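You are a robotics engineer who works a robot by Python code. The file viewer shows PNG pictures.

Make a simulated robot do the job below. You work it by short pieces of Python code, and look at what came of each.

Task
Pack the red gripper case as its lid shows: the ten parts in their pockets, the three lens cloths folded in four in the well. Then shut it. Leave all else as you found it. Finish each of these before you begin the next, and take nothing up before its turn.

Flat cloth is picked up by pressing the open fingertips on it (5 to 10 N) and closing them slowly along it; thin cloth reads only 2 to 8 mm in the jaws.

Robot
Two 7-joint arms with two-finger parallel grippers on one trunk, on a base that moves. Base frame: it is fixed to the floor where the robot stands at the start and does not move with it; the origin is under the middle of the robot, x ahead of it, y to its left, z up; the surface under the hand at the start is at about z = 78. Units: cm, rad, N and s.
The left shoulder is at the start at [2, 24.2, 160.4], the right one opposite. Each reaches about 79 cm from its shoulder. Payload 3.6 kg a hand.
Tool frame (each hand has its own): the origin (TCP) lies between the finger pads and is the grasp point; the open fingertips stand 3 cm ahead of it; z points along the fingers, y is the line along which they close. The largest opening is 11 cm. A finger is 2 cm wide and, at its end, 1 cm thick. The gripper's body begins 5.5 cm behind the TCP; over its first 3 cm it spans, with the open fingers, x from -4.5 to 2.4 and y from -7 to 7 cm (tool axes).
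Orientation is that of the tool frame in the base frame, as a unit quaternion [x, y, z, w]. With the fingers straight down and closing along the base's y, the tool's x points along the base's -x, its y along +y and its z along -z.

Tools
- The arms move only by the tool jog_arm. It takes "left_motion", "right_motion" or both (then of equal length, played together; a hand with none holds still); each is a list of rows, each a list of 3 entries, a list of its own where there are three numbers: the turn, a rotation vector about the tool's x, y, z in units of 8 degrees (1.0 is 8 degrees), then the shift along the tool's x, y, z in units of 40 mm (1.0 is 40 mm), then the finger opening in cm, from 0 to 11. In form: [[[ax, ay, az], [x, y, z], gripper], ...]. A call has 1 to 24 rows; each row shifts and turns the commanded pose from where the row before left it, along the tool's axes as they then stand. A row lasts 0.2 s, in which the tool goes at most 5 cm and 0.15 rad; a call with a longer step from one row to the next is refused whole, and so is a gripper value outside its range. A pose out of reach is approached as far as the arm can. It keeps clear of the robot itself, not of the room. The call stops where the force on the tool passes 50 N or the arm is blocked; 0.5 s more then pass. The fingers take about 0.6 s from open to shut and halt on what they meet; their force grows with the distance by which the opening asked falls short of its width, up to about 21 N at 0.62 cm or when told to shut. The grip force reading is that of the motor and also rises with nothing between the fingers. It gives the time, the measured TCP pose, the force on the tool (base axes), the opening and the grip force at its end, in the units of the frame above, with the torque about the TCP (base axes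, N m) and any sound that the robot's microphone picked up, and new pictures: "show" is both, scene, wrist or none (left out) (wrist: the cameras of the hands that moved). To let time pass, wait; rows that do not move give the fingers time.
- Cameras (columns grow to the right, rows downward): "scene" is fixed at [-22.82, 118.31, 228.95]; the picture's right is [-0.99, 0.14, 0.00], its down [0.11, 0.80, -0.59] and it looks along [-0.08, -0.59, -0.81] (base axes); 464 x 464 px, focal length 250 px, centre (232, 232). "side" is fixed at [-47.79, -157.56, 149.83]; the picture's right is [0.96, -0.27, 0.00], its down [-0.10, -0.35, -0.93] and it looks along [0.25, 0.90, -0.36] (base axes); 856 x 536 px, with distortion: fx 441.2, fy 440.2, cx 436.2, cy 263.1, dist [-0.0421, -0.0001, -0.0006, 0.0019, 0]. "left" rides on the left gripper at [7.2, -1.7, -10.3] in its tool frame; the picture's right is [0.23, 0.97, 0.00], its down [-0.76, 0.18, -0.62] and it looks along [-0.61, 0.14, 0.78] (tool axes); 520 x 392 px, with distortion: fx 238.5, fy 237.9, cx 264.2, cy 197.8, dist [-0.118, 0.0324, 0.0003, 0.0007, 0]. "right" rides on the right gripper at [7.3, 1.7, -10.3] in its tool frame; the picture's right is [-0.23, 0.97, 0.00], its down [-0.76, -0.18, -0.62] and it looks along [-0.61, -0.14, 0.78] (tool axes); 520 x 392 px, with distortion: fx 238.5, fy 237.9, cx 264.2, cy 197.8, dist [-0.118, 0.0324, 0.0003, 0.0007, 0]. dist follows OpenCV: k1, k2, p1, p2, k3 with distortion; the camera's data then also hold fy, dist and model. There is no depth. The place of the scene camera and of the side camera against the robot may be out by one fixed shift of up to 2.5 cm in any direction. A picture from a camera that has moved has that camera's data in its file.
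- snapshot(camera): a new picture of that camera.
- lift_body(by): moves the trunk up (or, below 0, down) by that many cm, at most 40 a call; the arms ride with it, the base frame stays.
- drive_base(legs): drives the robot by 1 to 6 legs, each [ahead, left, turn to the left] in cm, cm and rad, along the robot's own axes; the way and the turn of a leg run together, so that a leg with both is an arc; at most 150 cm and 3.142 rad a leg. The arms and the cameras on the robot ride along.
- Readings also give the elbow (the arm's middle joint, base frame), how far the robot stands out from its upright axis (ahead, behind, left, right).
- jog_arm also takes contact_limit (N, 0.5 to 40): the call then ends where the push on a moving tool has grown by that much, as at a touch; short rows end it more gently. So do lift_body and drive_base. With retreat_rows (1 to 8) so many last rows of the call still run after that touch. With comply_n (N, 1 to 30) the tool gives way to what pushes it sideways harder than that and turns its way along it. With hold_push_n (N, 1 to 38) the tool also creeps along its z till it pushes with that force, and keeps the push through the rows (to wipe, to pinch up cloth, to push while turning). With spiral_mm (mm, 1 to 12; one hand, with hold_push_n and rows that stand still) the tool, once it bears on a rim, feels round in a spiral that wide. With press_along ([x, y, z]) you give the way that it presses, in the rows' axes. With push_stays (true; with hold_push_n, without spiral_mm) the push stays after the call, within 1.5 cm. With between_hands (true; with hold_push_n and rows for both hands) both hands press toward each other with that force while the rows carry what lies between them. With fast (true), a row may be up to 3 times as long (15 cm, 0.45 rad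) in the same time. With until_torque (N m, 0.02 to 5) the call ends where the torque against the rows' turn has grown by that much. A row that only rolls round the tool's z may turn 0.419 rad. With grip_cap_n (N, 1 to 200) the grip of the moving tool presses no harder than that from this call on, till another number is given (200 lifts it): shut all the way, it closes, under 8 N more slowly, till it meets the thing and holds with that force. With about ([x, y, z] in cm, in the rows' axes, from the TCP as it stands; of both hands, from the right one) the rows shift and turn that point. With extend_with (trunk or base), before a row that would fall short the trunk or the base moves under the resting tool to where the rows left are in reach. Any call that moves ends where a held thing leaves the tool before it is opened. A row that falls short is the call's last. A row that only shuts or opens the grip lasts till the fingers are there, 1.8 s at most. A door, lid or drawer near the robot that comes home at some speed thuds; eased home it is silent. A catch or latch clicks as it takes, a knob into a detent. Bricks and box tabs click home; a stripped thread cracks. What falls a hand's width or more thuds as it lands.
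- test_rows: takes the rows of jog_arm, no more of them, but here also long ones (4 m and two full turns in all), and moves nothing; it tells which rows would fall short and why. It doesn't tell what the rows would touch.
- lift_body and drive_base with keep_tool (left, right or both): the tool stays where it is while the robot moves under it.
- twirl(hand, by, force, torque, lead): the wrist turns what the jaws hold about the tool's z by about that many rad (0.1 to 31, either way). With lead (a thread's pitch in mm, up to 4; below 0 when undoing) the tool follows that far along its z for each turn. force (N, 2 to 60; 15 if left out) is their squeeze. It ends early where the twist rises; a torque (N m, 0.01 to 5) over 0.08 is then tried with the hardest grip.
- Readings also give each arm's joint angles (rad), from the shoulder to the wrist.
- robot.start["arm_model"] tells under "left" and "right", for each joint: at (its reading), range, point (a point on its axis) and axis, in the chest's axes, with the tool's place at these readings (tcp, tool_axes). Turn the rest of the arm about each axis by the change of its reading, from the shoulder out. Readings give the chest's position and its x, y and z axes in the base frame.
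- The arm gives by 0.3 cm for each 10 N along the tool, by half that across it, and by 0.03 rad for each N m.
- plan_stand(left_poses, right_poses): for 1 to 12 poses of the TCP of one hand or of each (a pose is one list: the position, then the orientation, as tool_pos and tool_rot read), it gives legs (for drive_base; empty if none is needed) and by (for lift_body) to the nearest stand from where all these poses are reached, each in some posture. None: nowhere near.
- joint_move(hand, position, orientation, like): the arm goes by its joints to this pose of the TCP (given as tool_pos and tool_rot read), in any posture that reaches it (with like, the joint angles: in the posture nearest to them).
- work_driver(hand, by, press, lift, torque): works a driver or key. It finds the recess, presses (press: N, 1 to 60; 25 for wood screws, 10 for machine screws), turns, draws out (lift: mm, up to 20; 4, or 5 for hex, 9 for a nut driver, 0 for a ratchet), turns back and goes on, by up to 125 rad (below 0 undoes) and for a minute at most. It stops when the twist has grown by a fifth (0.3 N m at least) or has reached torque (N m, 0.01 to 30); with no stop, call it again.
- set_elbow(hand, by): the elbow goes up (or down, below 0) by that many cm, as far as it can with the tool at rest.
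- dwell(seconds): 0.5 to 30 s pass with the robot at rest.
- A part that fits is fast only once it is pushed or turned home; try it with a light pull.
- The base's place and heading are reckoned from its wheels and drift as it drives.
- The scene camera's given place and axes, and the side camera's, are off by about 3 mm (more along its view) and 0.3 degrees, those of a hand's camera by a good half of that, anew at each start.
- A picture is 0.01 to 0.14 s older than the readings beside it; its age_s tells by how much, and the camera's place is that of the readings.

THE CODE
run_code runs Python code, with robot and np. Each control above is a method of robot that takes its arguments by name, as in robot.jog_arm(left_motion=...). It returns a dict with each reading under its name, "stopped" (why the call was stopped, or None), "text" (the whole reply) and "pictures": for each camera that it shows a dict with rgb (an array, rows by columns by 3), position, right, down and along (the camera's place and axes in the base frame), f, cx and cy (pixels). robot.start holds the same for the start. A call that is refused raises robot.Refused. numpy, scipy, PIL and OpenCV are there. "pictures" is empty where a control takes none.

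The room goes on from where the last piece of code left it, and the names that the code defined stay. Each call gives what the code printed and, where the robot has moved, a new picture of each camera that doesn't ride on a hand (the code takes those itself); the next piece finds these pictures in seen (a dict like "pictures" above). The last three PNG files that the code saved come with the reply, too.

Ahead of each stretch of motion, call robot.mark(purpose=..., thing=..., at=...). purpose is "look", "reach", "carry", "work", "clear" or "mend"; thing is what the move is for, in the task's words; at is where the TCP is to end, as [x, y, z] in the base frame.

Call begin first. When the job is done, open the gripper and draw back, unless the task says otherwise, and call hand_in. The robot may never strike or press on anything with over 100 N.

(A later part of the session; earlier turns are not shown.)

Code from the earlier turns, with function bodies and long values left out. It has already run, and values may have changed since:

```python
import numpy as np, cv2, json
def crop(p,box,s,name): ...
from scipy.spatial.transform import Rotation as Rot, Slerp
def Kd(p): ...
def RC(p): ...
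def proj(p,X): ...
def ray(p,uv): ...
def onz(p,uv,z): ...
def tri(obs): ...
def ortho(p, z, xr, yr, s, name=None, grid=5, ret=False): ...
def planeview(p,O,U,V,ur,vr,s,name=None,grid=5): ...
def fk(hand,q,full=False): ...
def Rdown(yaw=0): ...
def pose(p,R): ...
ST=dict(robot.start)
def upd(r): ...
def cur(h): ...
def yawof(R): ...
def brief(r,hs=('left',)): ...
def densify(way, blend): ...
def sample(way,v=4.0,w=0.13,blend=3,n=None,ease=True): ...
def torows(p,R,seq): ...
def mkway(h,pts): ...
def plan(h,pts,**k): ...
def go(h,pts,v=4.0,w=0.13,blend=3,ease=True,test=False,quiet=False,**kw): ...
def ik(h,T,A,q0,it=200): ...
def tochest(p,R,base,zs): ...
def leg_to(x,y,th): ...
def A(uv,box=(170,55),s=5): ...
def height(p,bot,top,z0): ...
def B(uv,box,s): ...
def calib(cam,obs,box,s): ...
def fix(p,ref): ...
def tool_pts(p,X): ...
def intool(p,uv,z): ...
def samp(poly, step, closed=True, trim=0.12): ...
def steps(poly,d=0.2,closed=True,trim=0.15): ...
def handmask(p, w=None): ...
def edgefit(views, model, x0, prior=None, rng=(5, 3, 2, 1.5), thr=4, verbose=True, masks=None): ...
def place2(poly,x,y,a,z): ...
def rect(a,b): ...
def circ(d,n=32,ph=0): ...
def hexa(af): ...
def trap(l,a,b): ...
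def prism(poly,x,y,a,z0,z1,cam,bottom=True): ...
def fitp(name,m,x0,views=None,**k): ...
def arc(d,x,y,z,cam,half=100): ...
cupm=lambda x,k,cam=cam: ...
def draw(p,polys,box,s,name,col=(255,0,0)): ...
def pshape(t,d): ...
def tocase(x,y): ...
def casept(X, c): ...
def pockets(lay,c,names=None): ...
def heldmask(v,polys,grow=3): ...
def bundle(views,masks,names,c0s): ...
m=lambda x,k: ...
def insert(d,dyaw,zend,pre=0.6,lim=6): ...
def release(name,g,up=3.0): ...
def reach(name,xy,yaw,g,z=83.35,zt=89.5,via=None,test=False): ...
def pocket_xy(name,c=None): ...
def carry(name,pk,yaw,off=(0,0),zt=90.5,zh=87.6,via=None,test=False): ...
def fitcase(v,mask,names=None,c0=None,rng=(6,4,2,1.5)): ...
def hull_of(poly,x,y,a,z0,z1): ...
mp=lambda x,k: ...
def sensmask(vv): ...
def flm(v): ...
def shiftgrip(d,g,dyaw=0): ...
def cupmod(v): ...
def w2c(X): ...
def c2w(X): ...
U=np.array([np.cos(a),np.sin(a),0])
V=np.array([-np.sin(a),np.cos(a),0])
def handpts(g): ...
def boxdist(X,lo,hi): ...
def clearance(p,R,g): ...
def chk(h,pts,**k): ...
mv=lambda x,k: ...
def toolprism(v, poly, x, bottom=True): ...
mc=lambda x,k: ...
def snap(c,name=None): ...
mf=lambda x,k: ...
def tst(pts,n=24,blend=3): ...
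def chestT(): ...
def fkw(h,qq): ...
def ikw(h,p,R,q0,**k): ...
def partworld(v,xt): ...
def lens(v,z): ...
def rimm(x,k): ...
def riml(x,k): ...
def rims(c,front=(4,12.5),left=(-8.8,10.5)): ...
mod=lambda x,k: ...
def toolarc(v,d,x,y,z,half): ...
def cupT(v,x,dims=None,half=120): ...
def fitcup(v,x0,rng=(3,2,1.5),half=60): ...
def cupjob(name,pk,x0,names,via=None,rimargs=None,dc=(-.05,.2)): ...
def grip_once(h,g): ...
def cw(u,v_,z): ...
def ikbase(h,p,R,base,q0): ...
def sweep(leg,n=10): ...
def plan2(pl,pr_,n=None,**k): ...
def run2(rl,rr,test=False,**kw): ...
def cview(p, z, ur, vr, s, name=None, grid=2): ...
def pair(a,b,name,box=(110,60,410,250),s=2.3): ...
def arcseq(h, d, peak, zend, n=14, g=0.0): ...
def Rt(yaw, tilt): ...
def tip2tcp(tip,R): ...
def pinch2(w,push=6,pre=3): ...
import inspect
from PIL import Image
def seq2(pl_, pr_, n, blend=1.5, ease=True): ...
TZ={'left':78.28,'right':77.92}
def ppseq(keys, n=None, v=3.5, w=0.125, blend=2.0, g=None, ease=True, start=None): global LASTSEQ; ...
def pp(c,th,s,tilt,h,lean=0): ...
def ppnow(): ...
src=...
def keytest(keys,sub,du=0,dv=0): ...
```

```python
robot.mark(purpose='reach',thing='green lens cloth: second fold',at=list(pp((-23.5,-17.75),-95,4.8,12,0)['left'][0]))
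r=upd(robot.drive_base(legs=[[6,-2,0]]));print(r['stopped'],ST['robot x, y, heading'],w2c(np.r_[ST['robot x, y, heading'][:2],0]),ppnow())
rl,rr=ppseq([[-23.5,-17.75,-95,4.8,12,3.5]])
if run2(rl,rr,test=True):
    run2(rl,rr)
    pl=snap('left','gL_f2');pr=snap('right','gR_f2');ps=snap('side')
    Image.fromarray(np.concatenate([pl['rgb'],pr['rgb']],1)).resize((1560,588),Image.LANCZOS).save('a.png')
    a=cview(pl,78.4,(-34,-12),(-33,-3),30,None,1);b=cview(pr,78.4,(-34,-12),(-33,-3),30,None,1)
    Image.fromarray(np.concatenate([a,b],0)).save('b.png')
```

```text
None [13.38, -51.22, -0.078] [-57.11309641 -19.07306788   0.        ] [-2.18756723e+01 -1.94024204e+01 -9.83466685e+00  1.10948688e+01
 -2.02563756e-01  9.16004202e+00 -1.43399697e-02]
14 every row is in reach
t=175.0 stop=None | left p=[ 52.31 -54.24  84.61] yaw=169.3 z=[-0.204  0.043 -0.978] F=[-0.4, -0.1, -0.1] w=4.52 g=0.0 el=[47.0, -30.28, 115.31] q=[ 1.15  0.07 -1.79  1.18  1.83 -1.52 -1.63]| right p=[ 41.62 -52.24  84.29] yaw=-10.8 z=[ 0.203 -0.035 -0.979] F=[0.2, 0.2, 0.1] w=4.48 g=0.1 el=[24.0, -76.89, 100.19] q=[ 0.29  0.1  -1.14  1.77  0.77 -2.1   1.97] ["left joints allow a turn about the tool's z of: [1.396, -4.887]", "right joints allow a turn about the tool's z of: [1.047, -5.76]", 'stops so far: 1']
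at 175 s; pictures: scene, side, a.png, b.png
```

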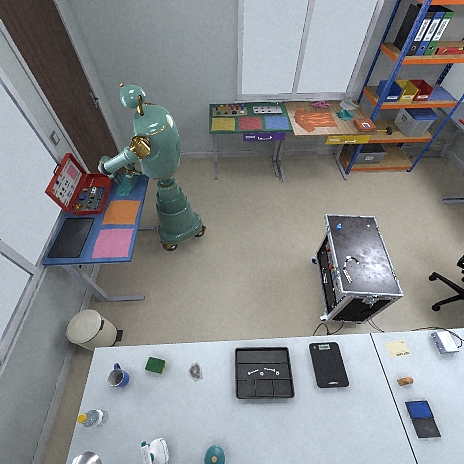

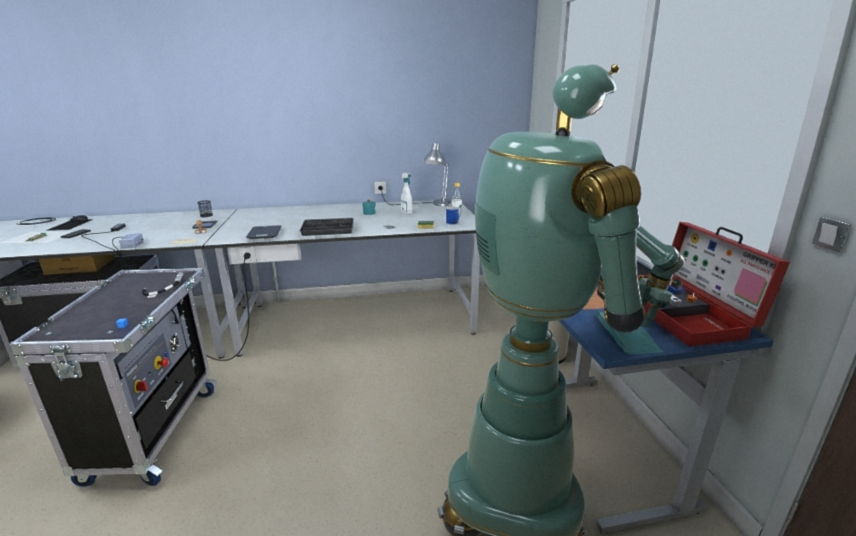

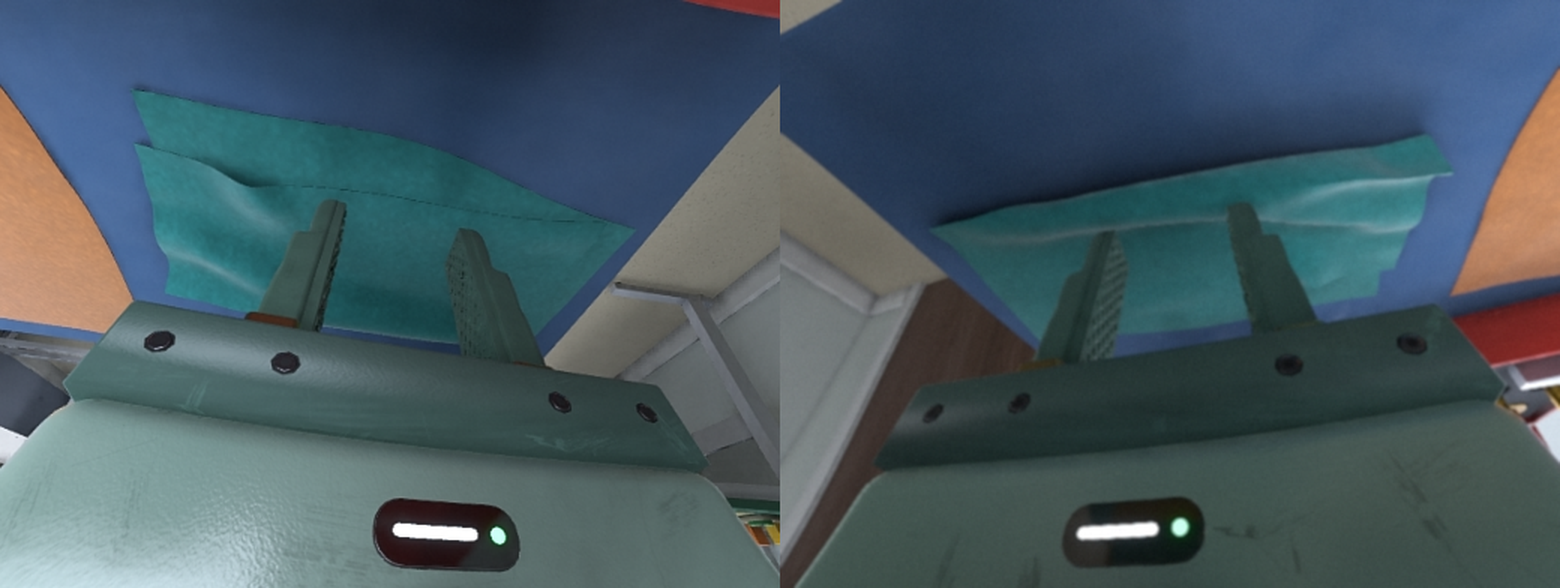

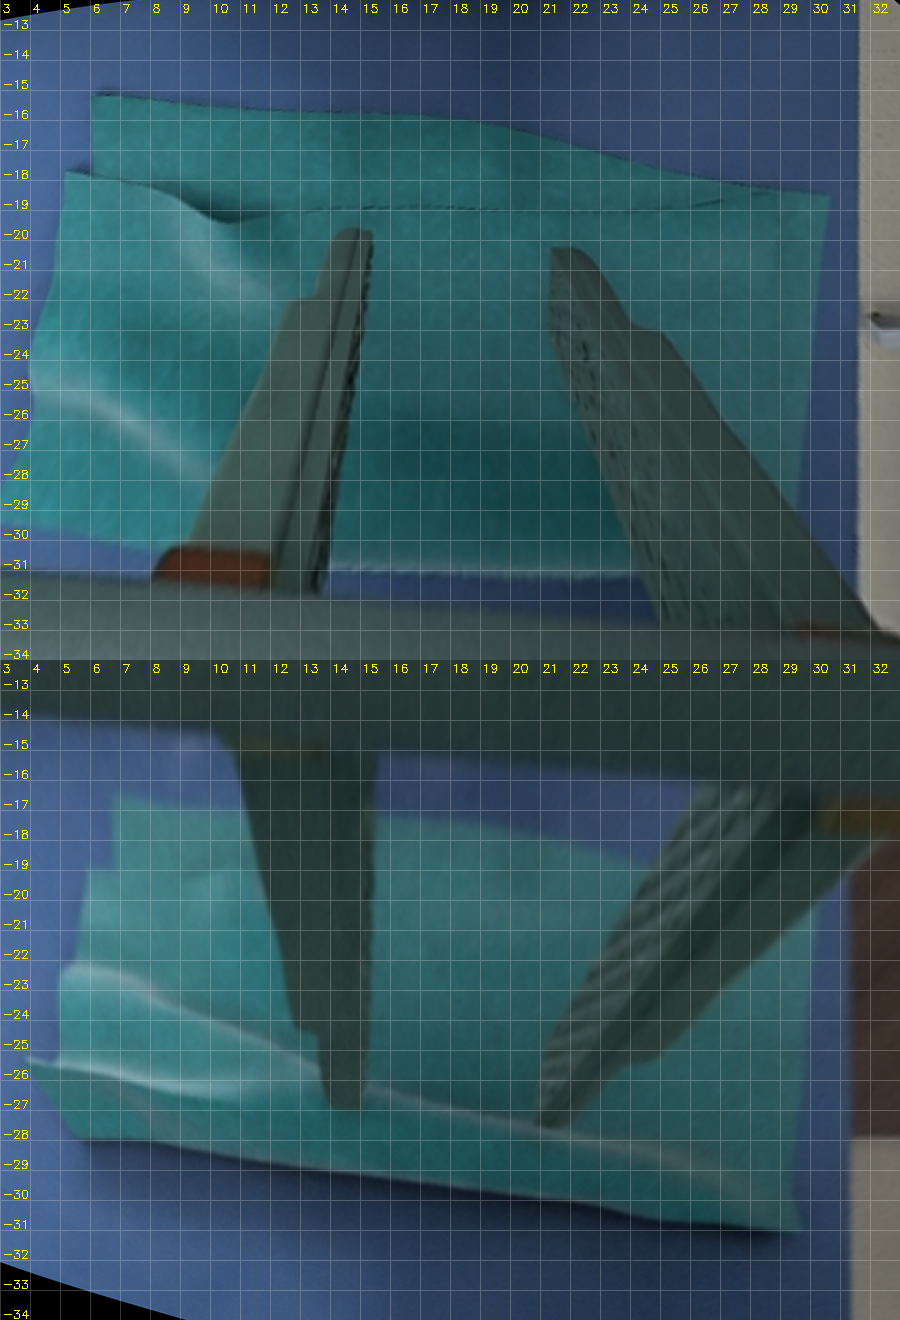

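```python
R1=cur('left')[1];R1=Rt(-185,12)
p1=tip2tcp(cw(-21.0,-15.8,78.28+.75),R1)
go('left',[(p1+[0,0,1.2],R1,7),(p1,R1,7)],v=1.6,blend=1,test=True)
robot.mark(purpose='work',thing='green lens cloth: smooth the top layer',at=list(p1+1.8*U))
go('left',[(p1+[0,0,1.2],R1,7),(p1,R1,7)],v=1.6,blend=1)
r=upd(robot.jog_arm(left_motion=[[[0,0,0],[0,0,0],7.]]*3,hold_push_n=3));brief(r)
pl=snap('left');crop(pl,(60,40,460,260),3,'a.png');print(w2c(cur('left')[0]+3*cur('left')[1][:,2]))
```

```text
4 rows: every row is in reach
t=176.2 stop=None | left p=[ 50.3  -51.52  82.05] yaw=169.9 z=[-0.202  0.038 -0.979] F=[-0.1, -0.4, 0.3] w=6.99 g=0.2 el=[46.61, -27.78, 114.2] q=[ 1.12  0.15 -1.84  1.27  1.75 -1.43 -1.61] ["left joints allow a turn about the tool's z of: [1.396, -4.887]", 'stops so far: 1']
t=177.0 stop=None | left p=[ 50.19 -51.51  81.74] yaw=169.9 z=[-0.204  0.038 -0.978] F=[-0.3, -0.1, 0.2] w=6.99 g=0.0 el=[46.39, -27.9, 114.0] q=[ 1.11  0.14 -1.84  1.26  1.75 -1.43 -1.62] ["left joints allow a turn about the tool's z of: [1.396, -4.887]", 'stops so far: 1']
[-21.06843922 -15.74715321  78.8054475 ]
at 177 s; pictures: scene, side, a.png
```

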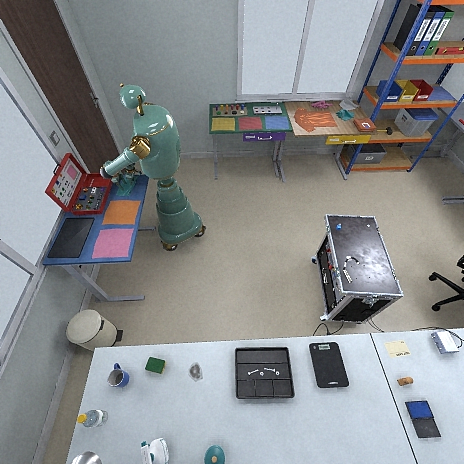

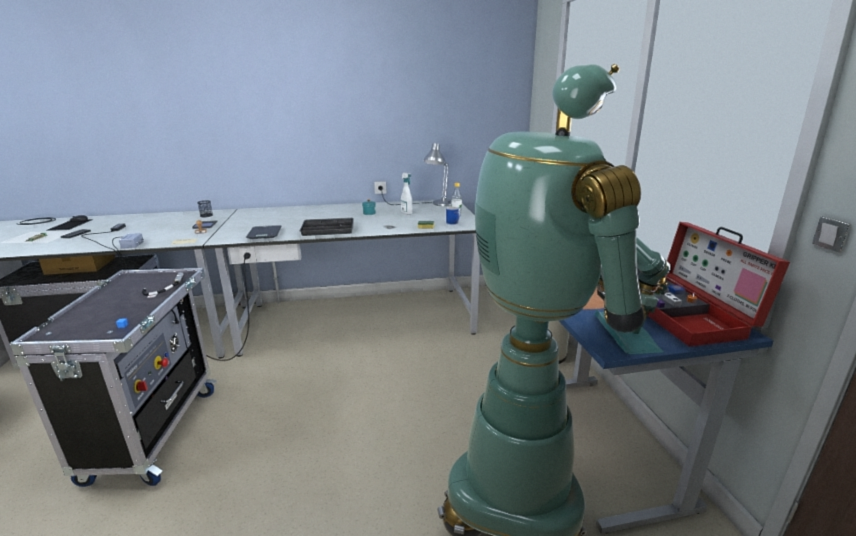

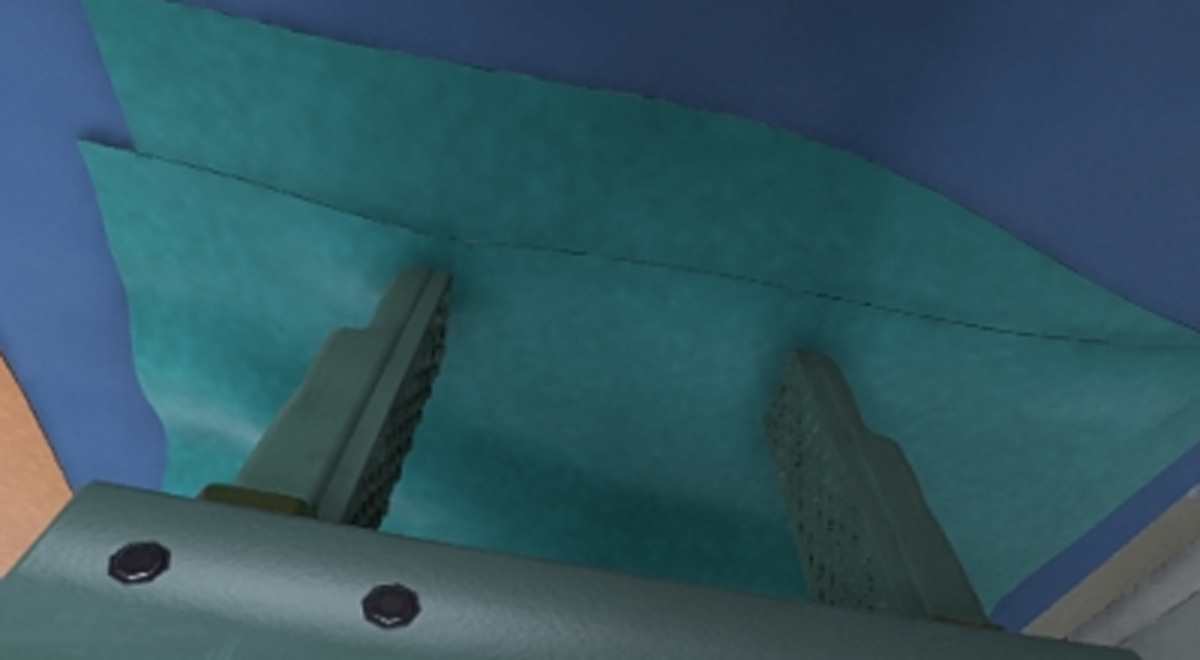

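```python
r=upd(robot.jog_arm(left_motion=[[[0,0,0],[0,0,0],7.]]*5,hold_push_n=3.5));brief(r)
print(w2c(cur('left')[0]+3*cur('left')[1][:,2]))
if ST['left_contact_force'][2]>1.5:
    p,R=cur('left');d=np.cos(np.radians(5))*U-np.sin(np.radians(5))*V
    rows=torows(p,R,[(p+d*x,R,7.) for x in(.3,.8,1.3,1.7,1.9)])
    r=upd(robot.jog_arm(left_motion=rows,hold_push_n=3.5));brief(r)
pl=snap('left');crop(pl,(60,40,460,260),3,'a.png');print(w2c(cur('left')[0]+3*cur('left')[1][:,2]))
cview(pl,78.4,(-34,-12),(-33,-3),36,'b.png',1);
```

```text
t=178.2 stop=None | left p=[ 50.14 -51.51  81.45] yaw=169.8 z=[-0.202  0.036 -0.979] F=[-0.2, 0.5, 3.7] w=6.99 g=0.0 el=[46.31, -28.0, 113.91] q=[ 1.1   0.14 -1.84  1.25  1.74 -1.42 -1.63] ["left joints allow a turn about the tool's z of: [1.396, -4.887]", 'stops so far: 1']
[-21.11232944 -15.75789323  78.51410698]
t=179.6 stop=None | left p=[ 51.85 -51.91  81.44] yaw=169.7 z=[-0.206  0.037 -0.978] F=[-3.1, 0.2, 7.5] w=6.99 g=0.0 el=[46.29, -29.0, 113.8] q=[ 1.1   0.11 -1.81  1.16  1.78 -1.44 -1.7 ] ["left joints allow a turn about the tool's z of: [1.222, -4.887]", 'stops so far: 1']
[-19.38383735 -15.99002818  78.50669422]
at 180 s; pictures: scene, side, a.png, b.png
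```

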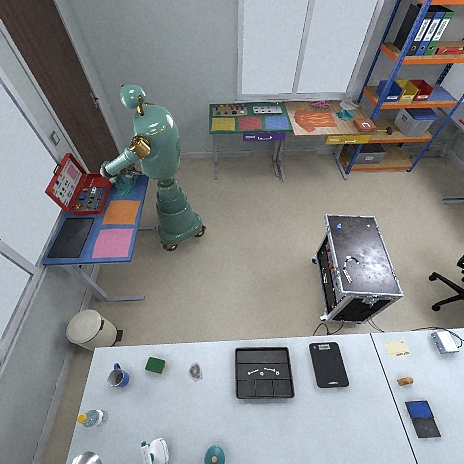

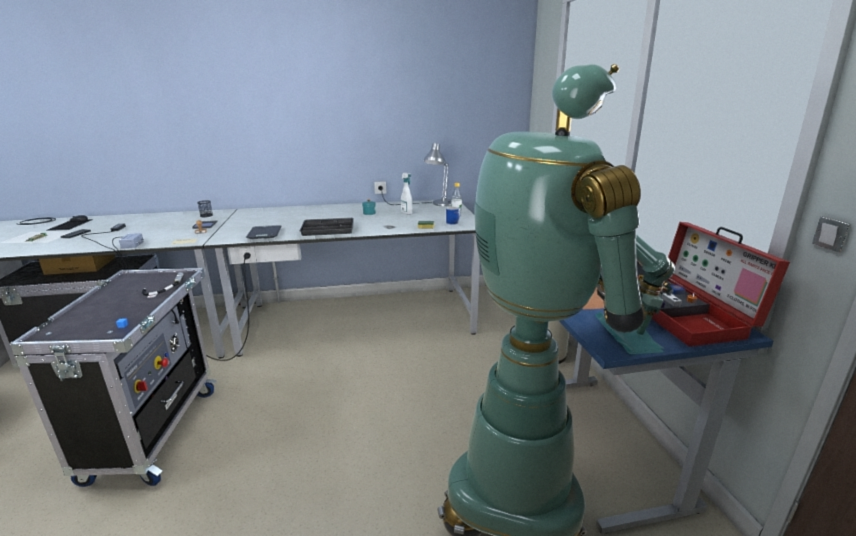

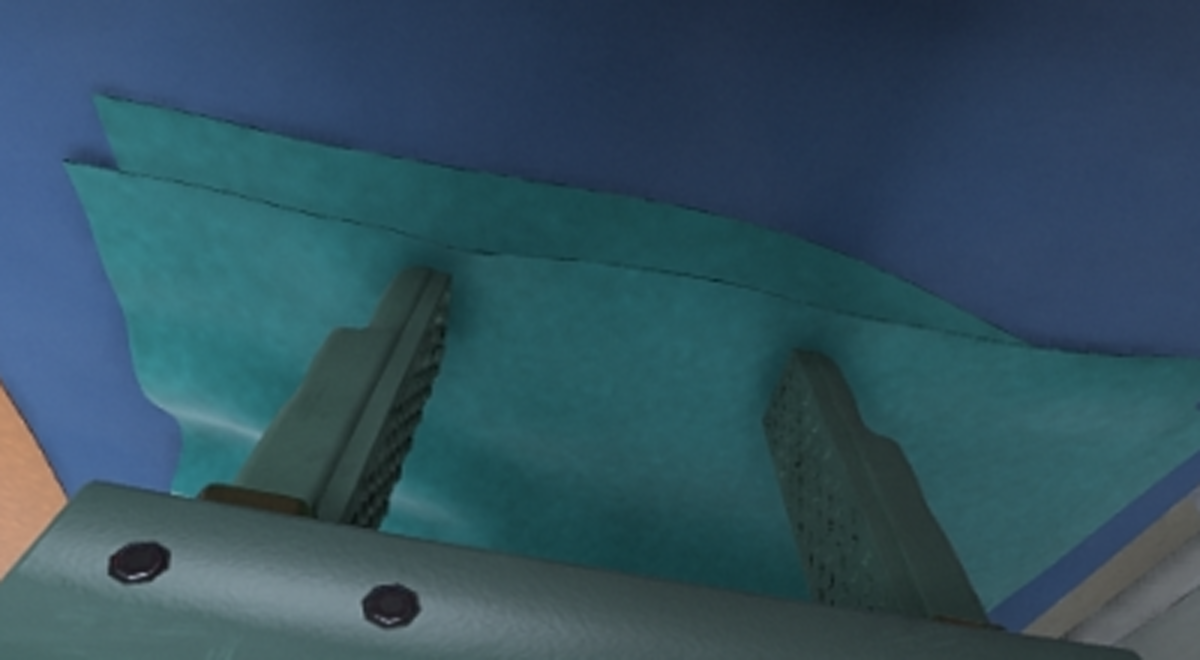

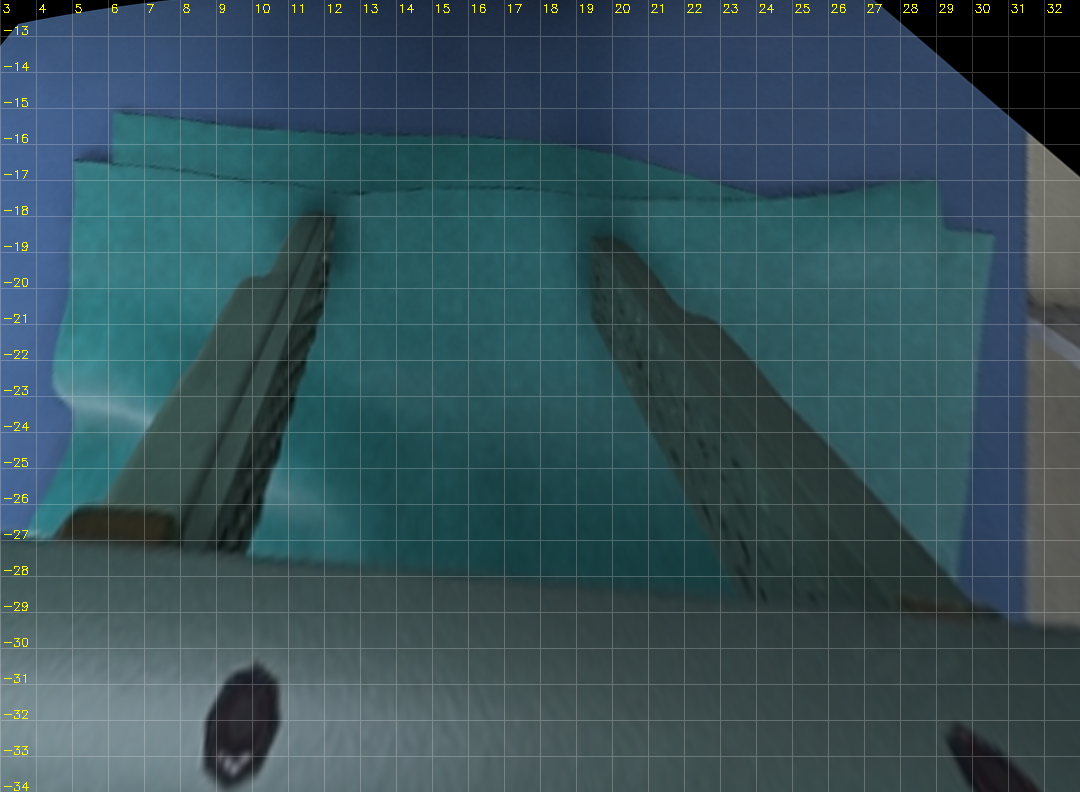

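```python
pr=snap('right');cview(pr,78.3,(-34,-12),(-33,-3),36,'b.png',1);print(ppnow(),w2c(cur('right')[0]+3*cur('right')[1][:,2]),w2c(pr['position']))
```

```text
[-2.38526537e+01 -1.66972834e+01 -8.10067014e+01  4.52443687e+00
  1.16580738e+01  1.87039643e+00 -6.29087635e-02] [-28.32146995 -17.40453855  81.43409864] [-37.88046368 -14.88061721  92.91097936]
at 180 s; pictures: b.png
```

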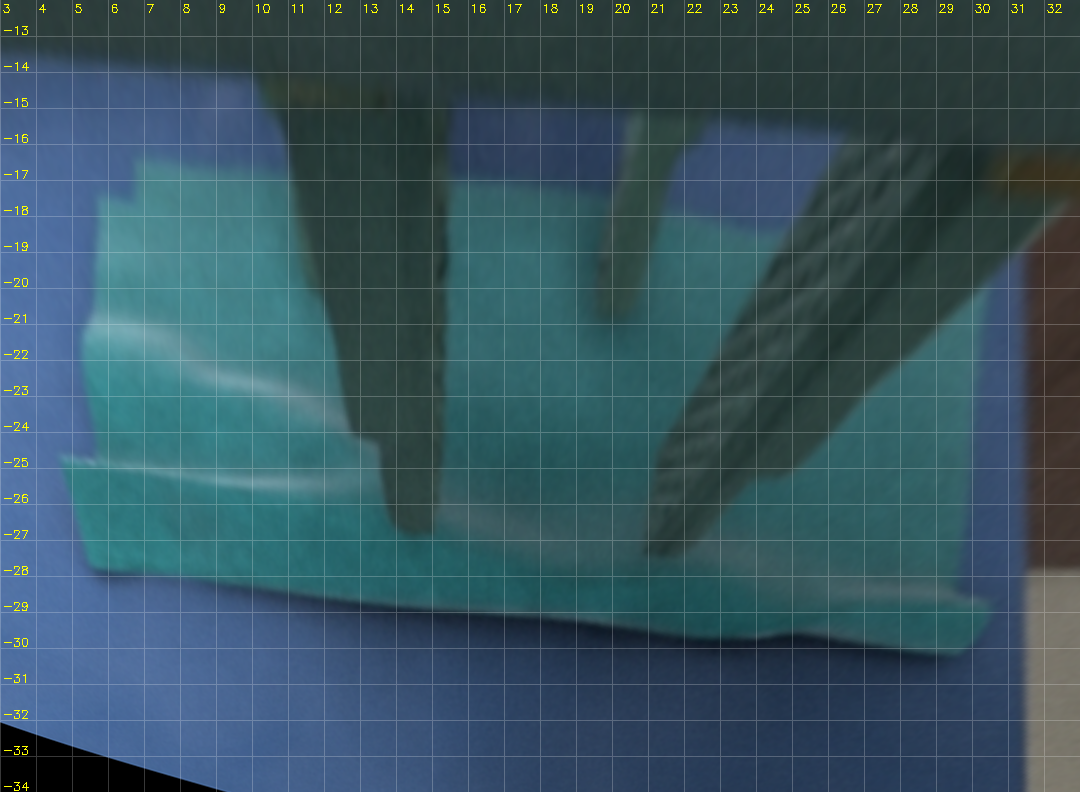

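```python
RLf=Rt(-185,12);RRn=Rt(-5,12)
pL=tip2tcp(cw(-17.55,-17.7,78.7),RLf);pR=tip2tcp(cw(-27.1,-17.55,78.5),RRn)
p0=cur('left')[0];q0=cur('right')[0]
pl_=[(p0+[0,0,1.1],RLf,7),(pL+[0,0,1.0],RLf,4.2),(pL,RLf,4.2)]
pr_=[(q0+(pR-q0)*[.5,.5,.15],RRn,4.5),(pR+[0,0,1.5],RRn,4.5),(pR,RRn,4.5)]
rl,rr=seq2(pl_,pr_,7,blend=.5)
if run2(rl,rr,test=True):
    robot.mark(purpose='reach',thing='green lens cloth: second fold',at=list(pL))
    run2(rl,rr)
    run2([[[0,0,0],[0,0,0],4.2]]*4,[[[0,0,0],[0,0,0],4.5]]*4,hold_push_n=7)
    pl=snap('left');pr=snap('right')
    pair(pl,pr,'a.png',(130,60,430,270),2.6)
    a=cview(pl,78.35,(-24,-13),(-27,-9),45,None,1);b=cview(pr,78.1,(-32,-21),(-27,-9),45,None,1)
    Image.fromarray(np.concatenate([a,b],0)).save('b.png');print(ppnow())
```

```text
7 every row is in reach
t=181.4 stop=None | left p=[ 53.65 -53.75  81.43] yaw=169.4 z=[-0.206  0.037 -0.978] F=[0.0, -0.1, 0.9] w=4.22 g=0.1 el=[45.9, -31.69, 113.69] q=[ 1.09  0.02 -1.78  1.    1.8  -1.46 -1.78]| right p=[ 42.95 -52.46  81.46] yaw=-10.5 z=[ 0.208 -0.041 -0.977] F=[0.7, -0.1, 0.9] w=4.48 g=0.1 el=[25.11, -77.11, 100.51] q=[ 0.33  0.11 -1.17  1.65  0.72 -1.94  1.91] ["left joints allow a turn about the tool's z of: [1.222, -5.061]", "right joints allow a turn about the tool's z of: [1.047, -5.585]", 'stops so far: 1']
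t=182.6 stop=None | left p=[ 53.65 -53.75  81.41] yaw=169.3 z=[-0.204  0.037 -0.978] F=[0.0, 1.3, 6.0] w=4.18 g=0.0 el=[45.9, -31.69, 113.69] q=[ 1.09  0.02 -1.78  1.    1.8  -1.46 -1.78]| right p=[ 42.95 -52.45  81.09] yaw=-10.5 z=[ 0.208 -0.041 -0.977] F=[0.0, 0.8, 3.2] w=4.48 g=0.0 el=[25.19, -77.09, 100.5] q=[ 0.33  0.11 -1.18  1.64  0.71 -1.92  1.9 ] ["left joints allow a turn about the tool's z of: [1.222, -5.061]", "right joints allow a turn about the tool's z of: [1.047, -5.585]", 'stops so far: 1']
[-22.16900974 -17.57229585 -90.87240318   4.76150577  12.07598954
   0.21678251   0.10187127]
at 183 s; pictures: scene, side, a.png, b.png
```

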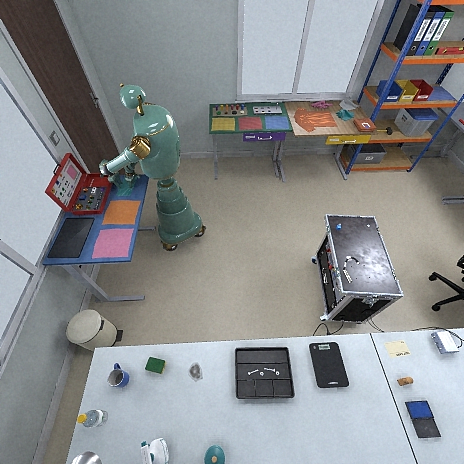

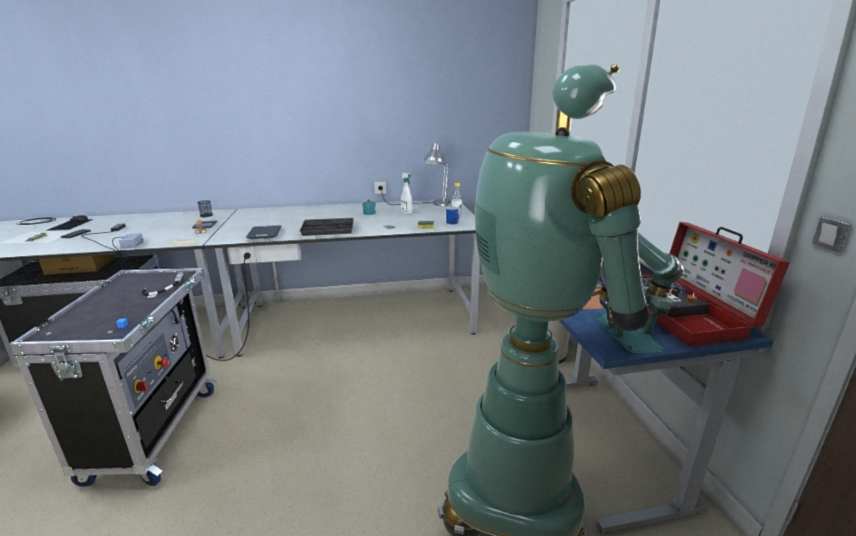

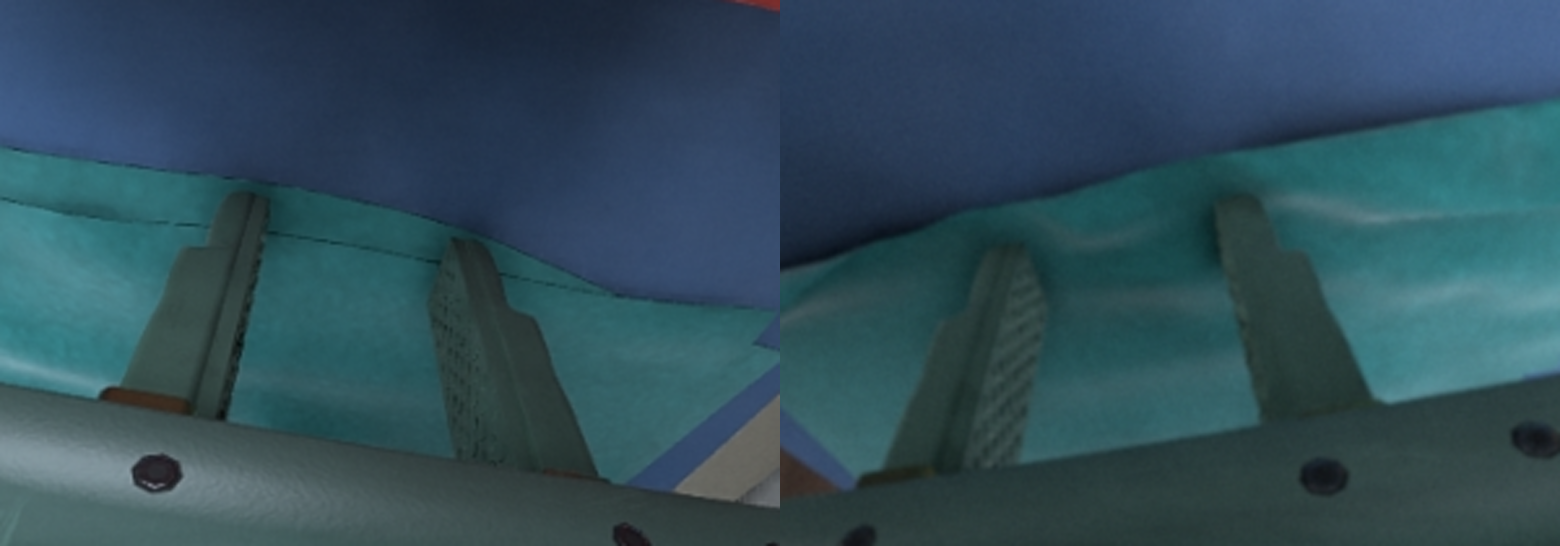

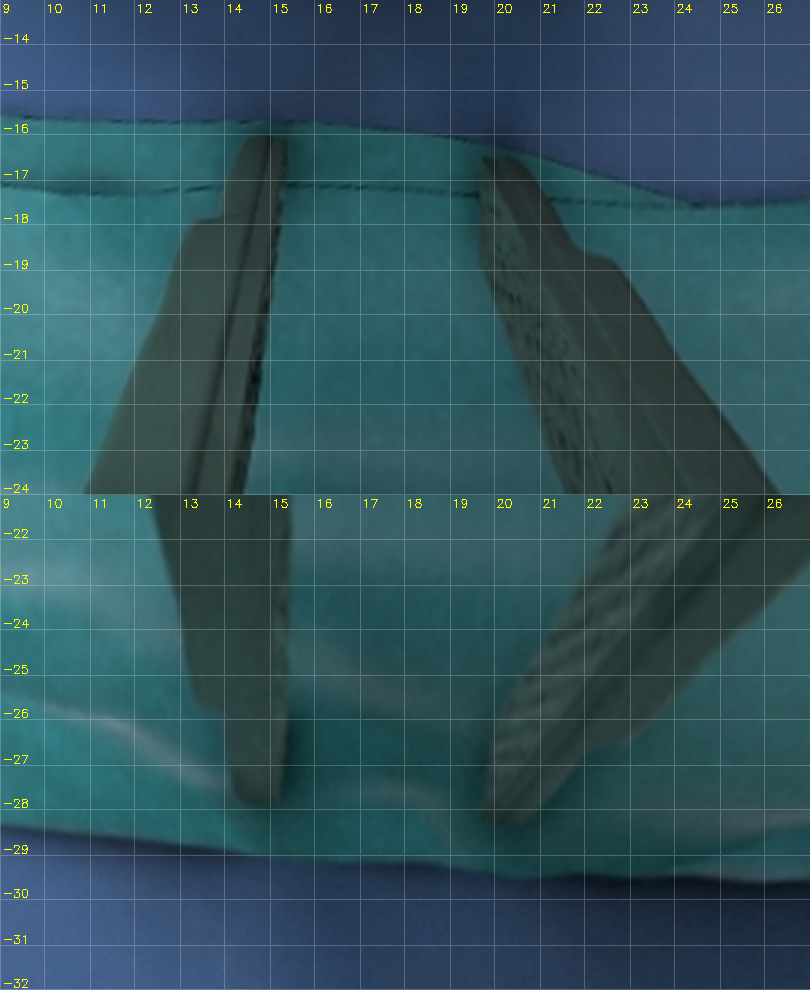

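```python
robot.mark(purpose='work',thing='green lens cloth: pinch the centre line',at=list(cur('left')[0]))
def still(gs): return [[[0,0,0],[0,0,0],float(g)] for g in gs]
r=run2(still([4.2,4.2,3.7,3.2,2.7,2.2,1.7,0,0,0]),still([4.5,4.5,3.95,3.4,2.85,2.3,1.75,0,0,0]),hold_push_n=7)
pl=snap('left');pr=snap('right')
pair(pl,pr,'a.png',(110,60,450,280),2.3)
```

```text
t=186.5 stop=None | left p=[ 53.55 -53.83  81.42] yaw=169.1 z=[-0.205  0.033 -0.978] F=[-1.5, -2.4, 5.6] w=0.34 g=18.2 el=[45.92, -31.71, 113.6] q=[ 1.09  0.02 -1.78  1.    1.8  -1.46 -1.78]| right p=[ 43.03 -52.53  81.06] yaw=-10.5 z=[ 0.204 -0.045 -0.978] F=[0.1, -0.7, 7.1] w=0.84 g=16.8 el=[25.21, -77.01, 100.48] q=[ 0.33  0.1  -1.17  1.63  0.71 -1.93  1.9 ] ["left joints allow a turn about the tool's z of: [1.222, -5.061]", "right joints allow a turn about the tool's z of: [1.047, -5.585]", 'stops so far: 1']
at 187 s; pictures: scene, side, a.png
```

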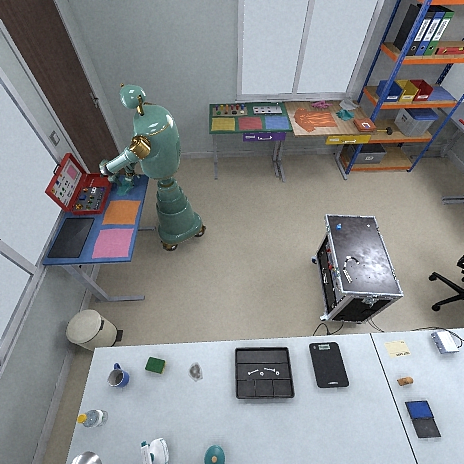

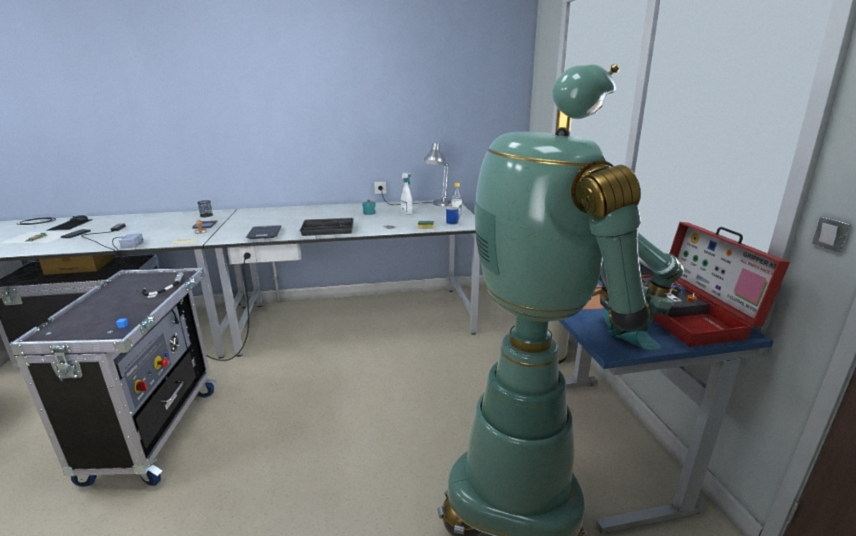

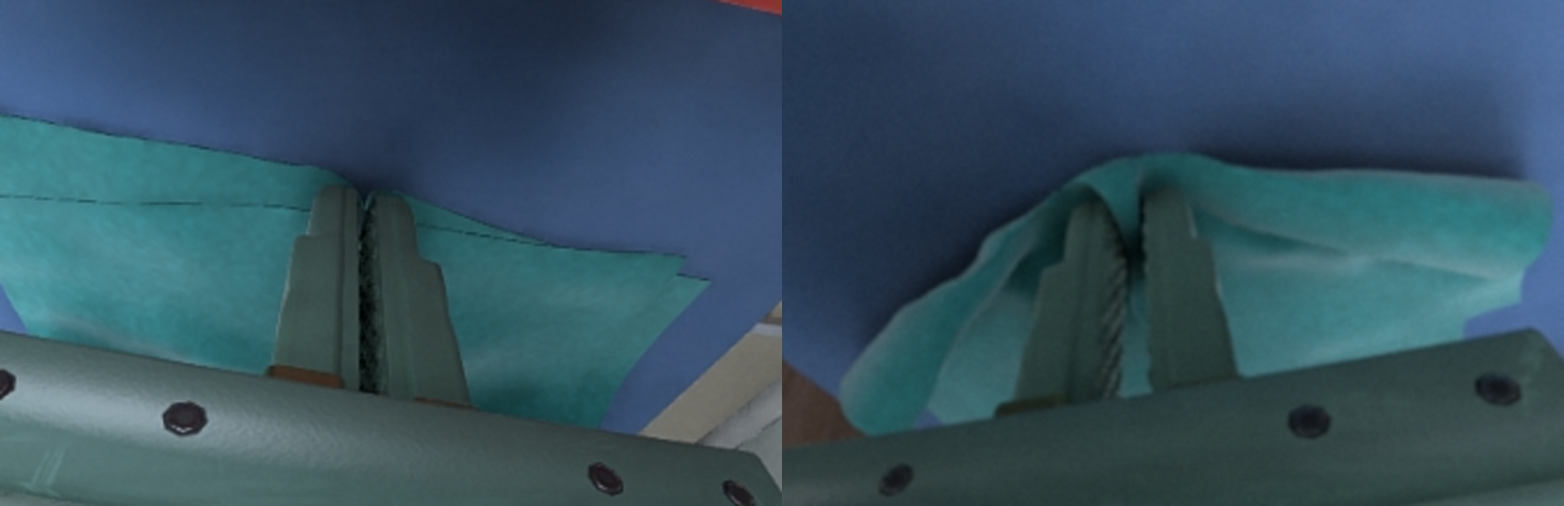

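```python
a=cview(pl,78.35,(-30,-12),(-31,-5),36,None,1);b=cview(pr,78.1,(-32,-14),(-31,-5),36,None,1)
Image.fromarray(np.concatenate([a,b],0)).save('b.png')
pair(pl,pr,'a.png',(215,110,315,210),7)
crop(snap('side'),(570,270,710,380),8,'c.png')
```

```text
at 187 s; pictures: b.png, a.png, c.png
```

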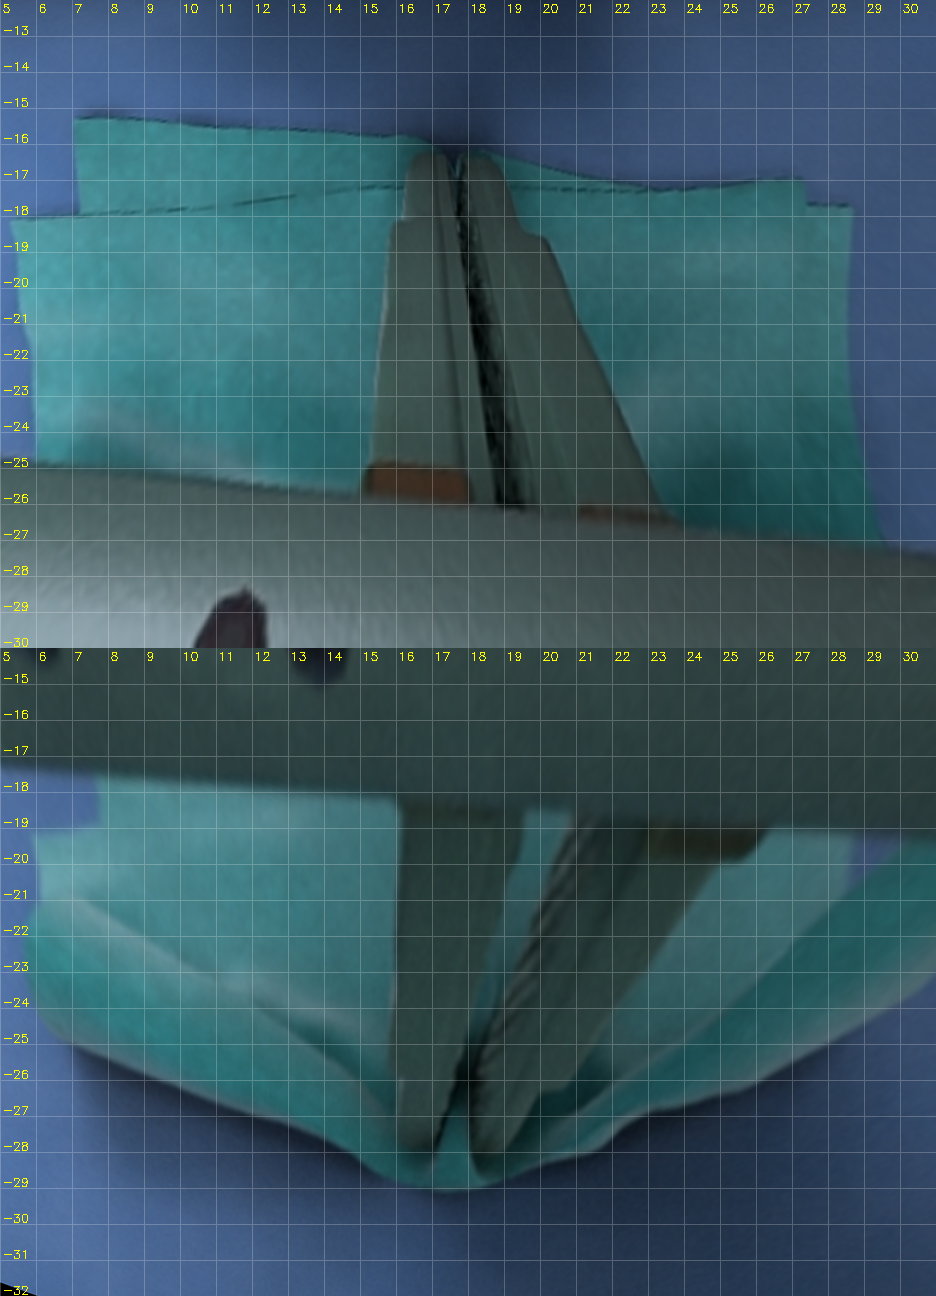

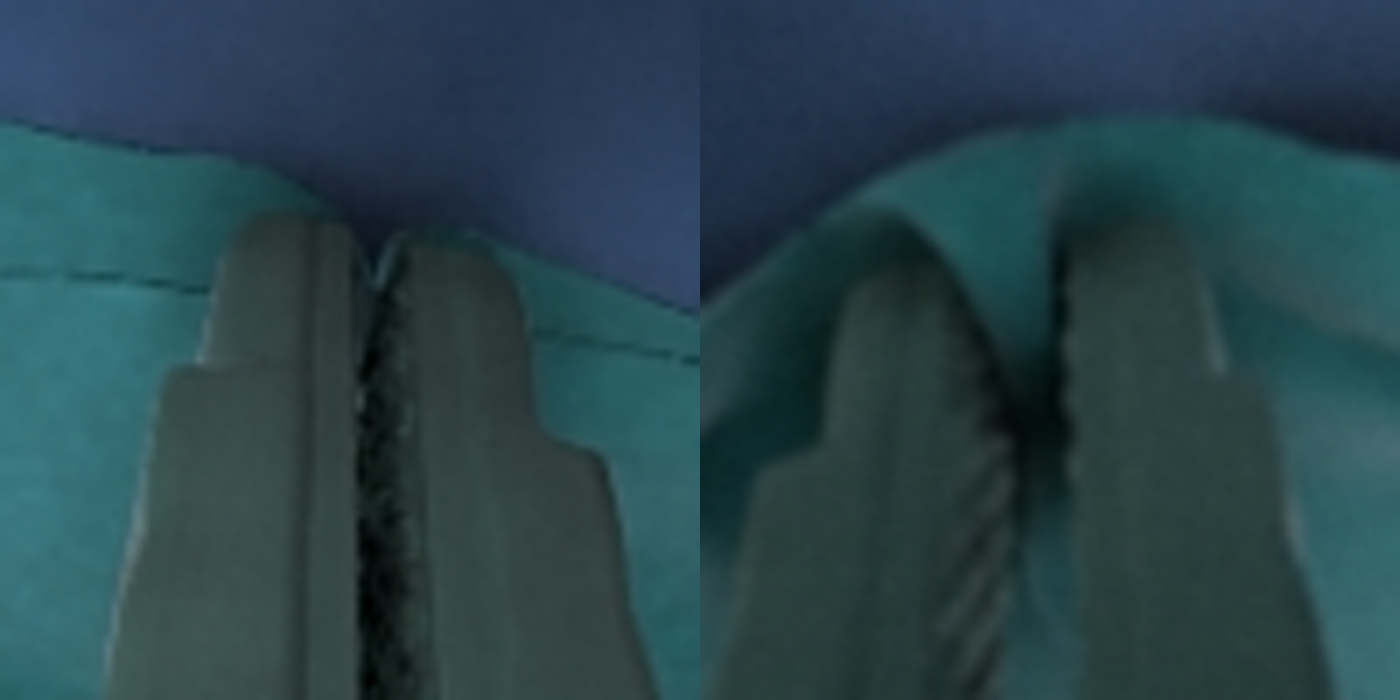

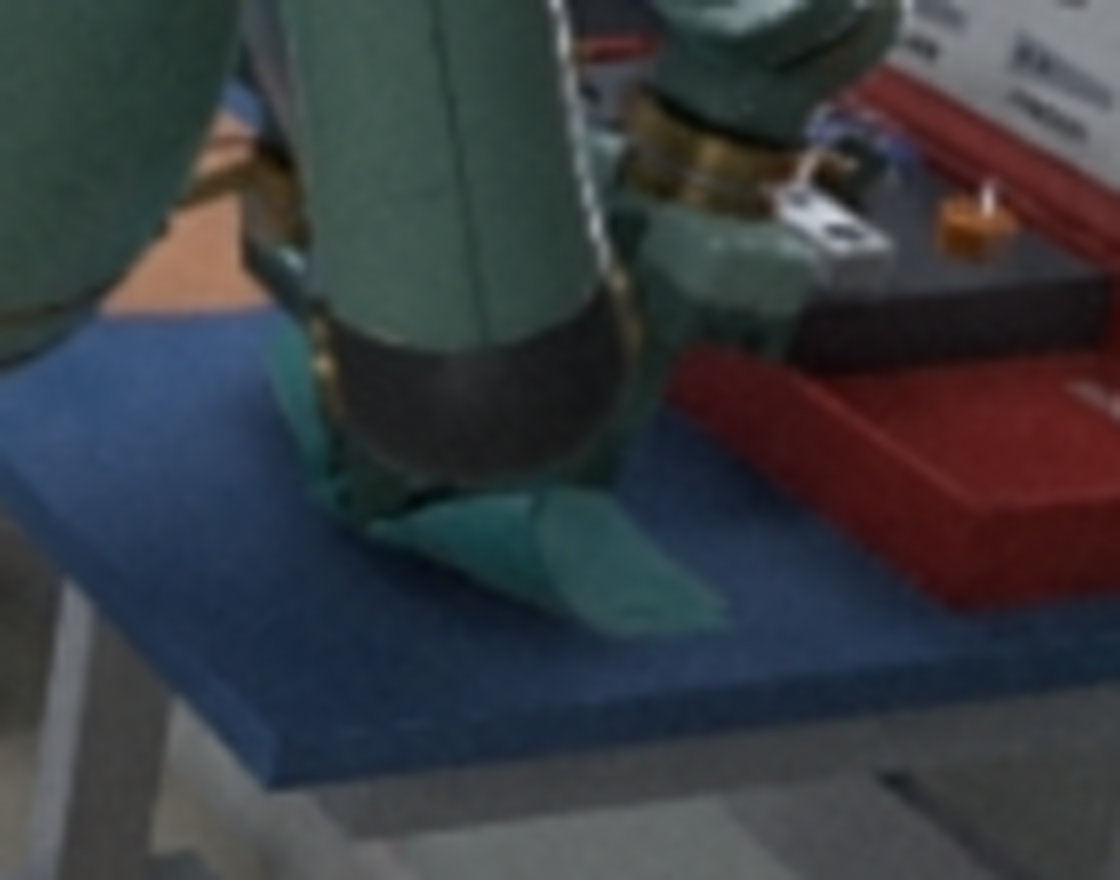

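```python
k=ppnow();print(k)
pL,RL_=cur('left');pR,RR_=cur('right')
hs=[0,.5,1.6,3.2,5.2,7.4,9.6,11.4,12.6,13.]
dU=lambda h:U*0.0
rl=torows(pL,RL_,[(pL+[0,0,h],RL_,0) for h in hs]);rr=torows(pR,RR_,[(pR+[0,0,h],RR_,0) for h in hs])
if run2(rl,rr,test=True):
    robot.mark(purpose='work',thing='green lens cloth: second fold',at=list(pL+[0,0,13]))
    run2(rl,rr)
    pl=snap('left');pr=snap('right')
    pair(pl,pr,'a.png',(110,40,450,280),2.3)
    crop(snap('side'),(570,250,710,380),8,'c.png')
```

```text
[-22.17698767 -17.66455807 -90.9902907    4.6779523   11.96323229
   0.20557739   0.33135659]
10 every row is in reach
t=189.0 stop=None | left p=[ 53.5  -53.71  94.11] yaw=169.1 z=[-0.204  0.037 -0.978] F=[-2.5, -0.2, 0.5] w=0.30 g=18.3 el=[49.49, -27.71, 120.7] q=[ 1.33  0.16 -1.74  1.41  2.01 -1.67 -1.48]| right p=[ 43.01 -52.57  93.8 ] yaw=-10.4 z=[ 0.204 -0.041 -0.978] F=[2.2, 0.1, -0.4] w=0.23 g=3.6 el=[22.3, -71.8, 100.0] q=[ 0.2  -0.06 -0.92  1.98  1.02 -2.68  2.1 ] ["left joints allow a turn about the tool's z of: [1.571, -5.061]", "right joints allow a turn about the tool's z of: [0.0, -5.585]", 'stops so far: 1']
at 190 s; pictures: scene, side, a.png, c.png
```

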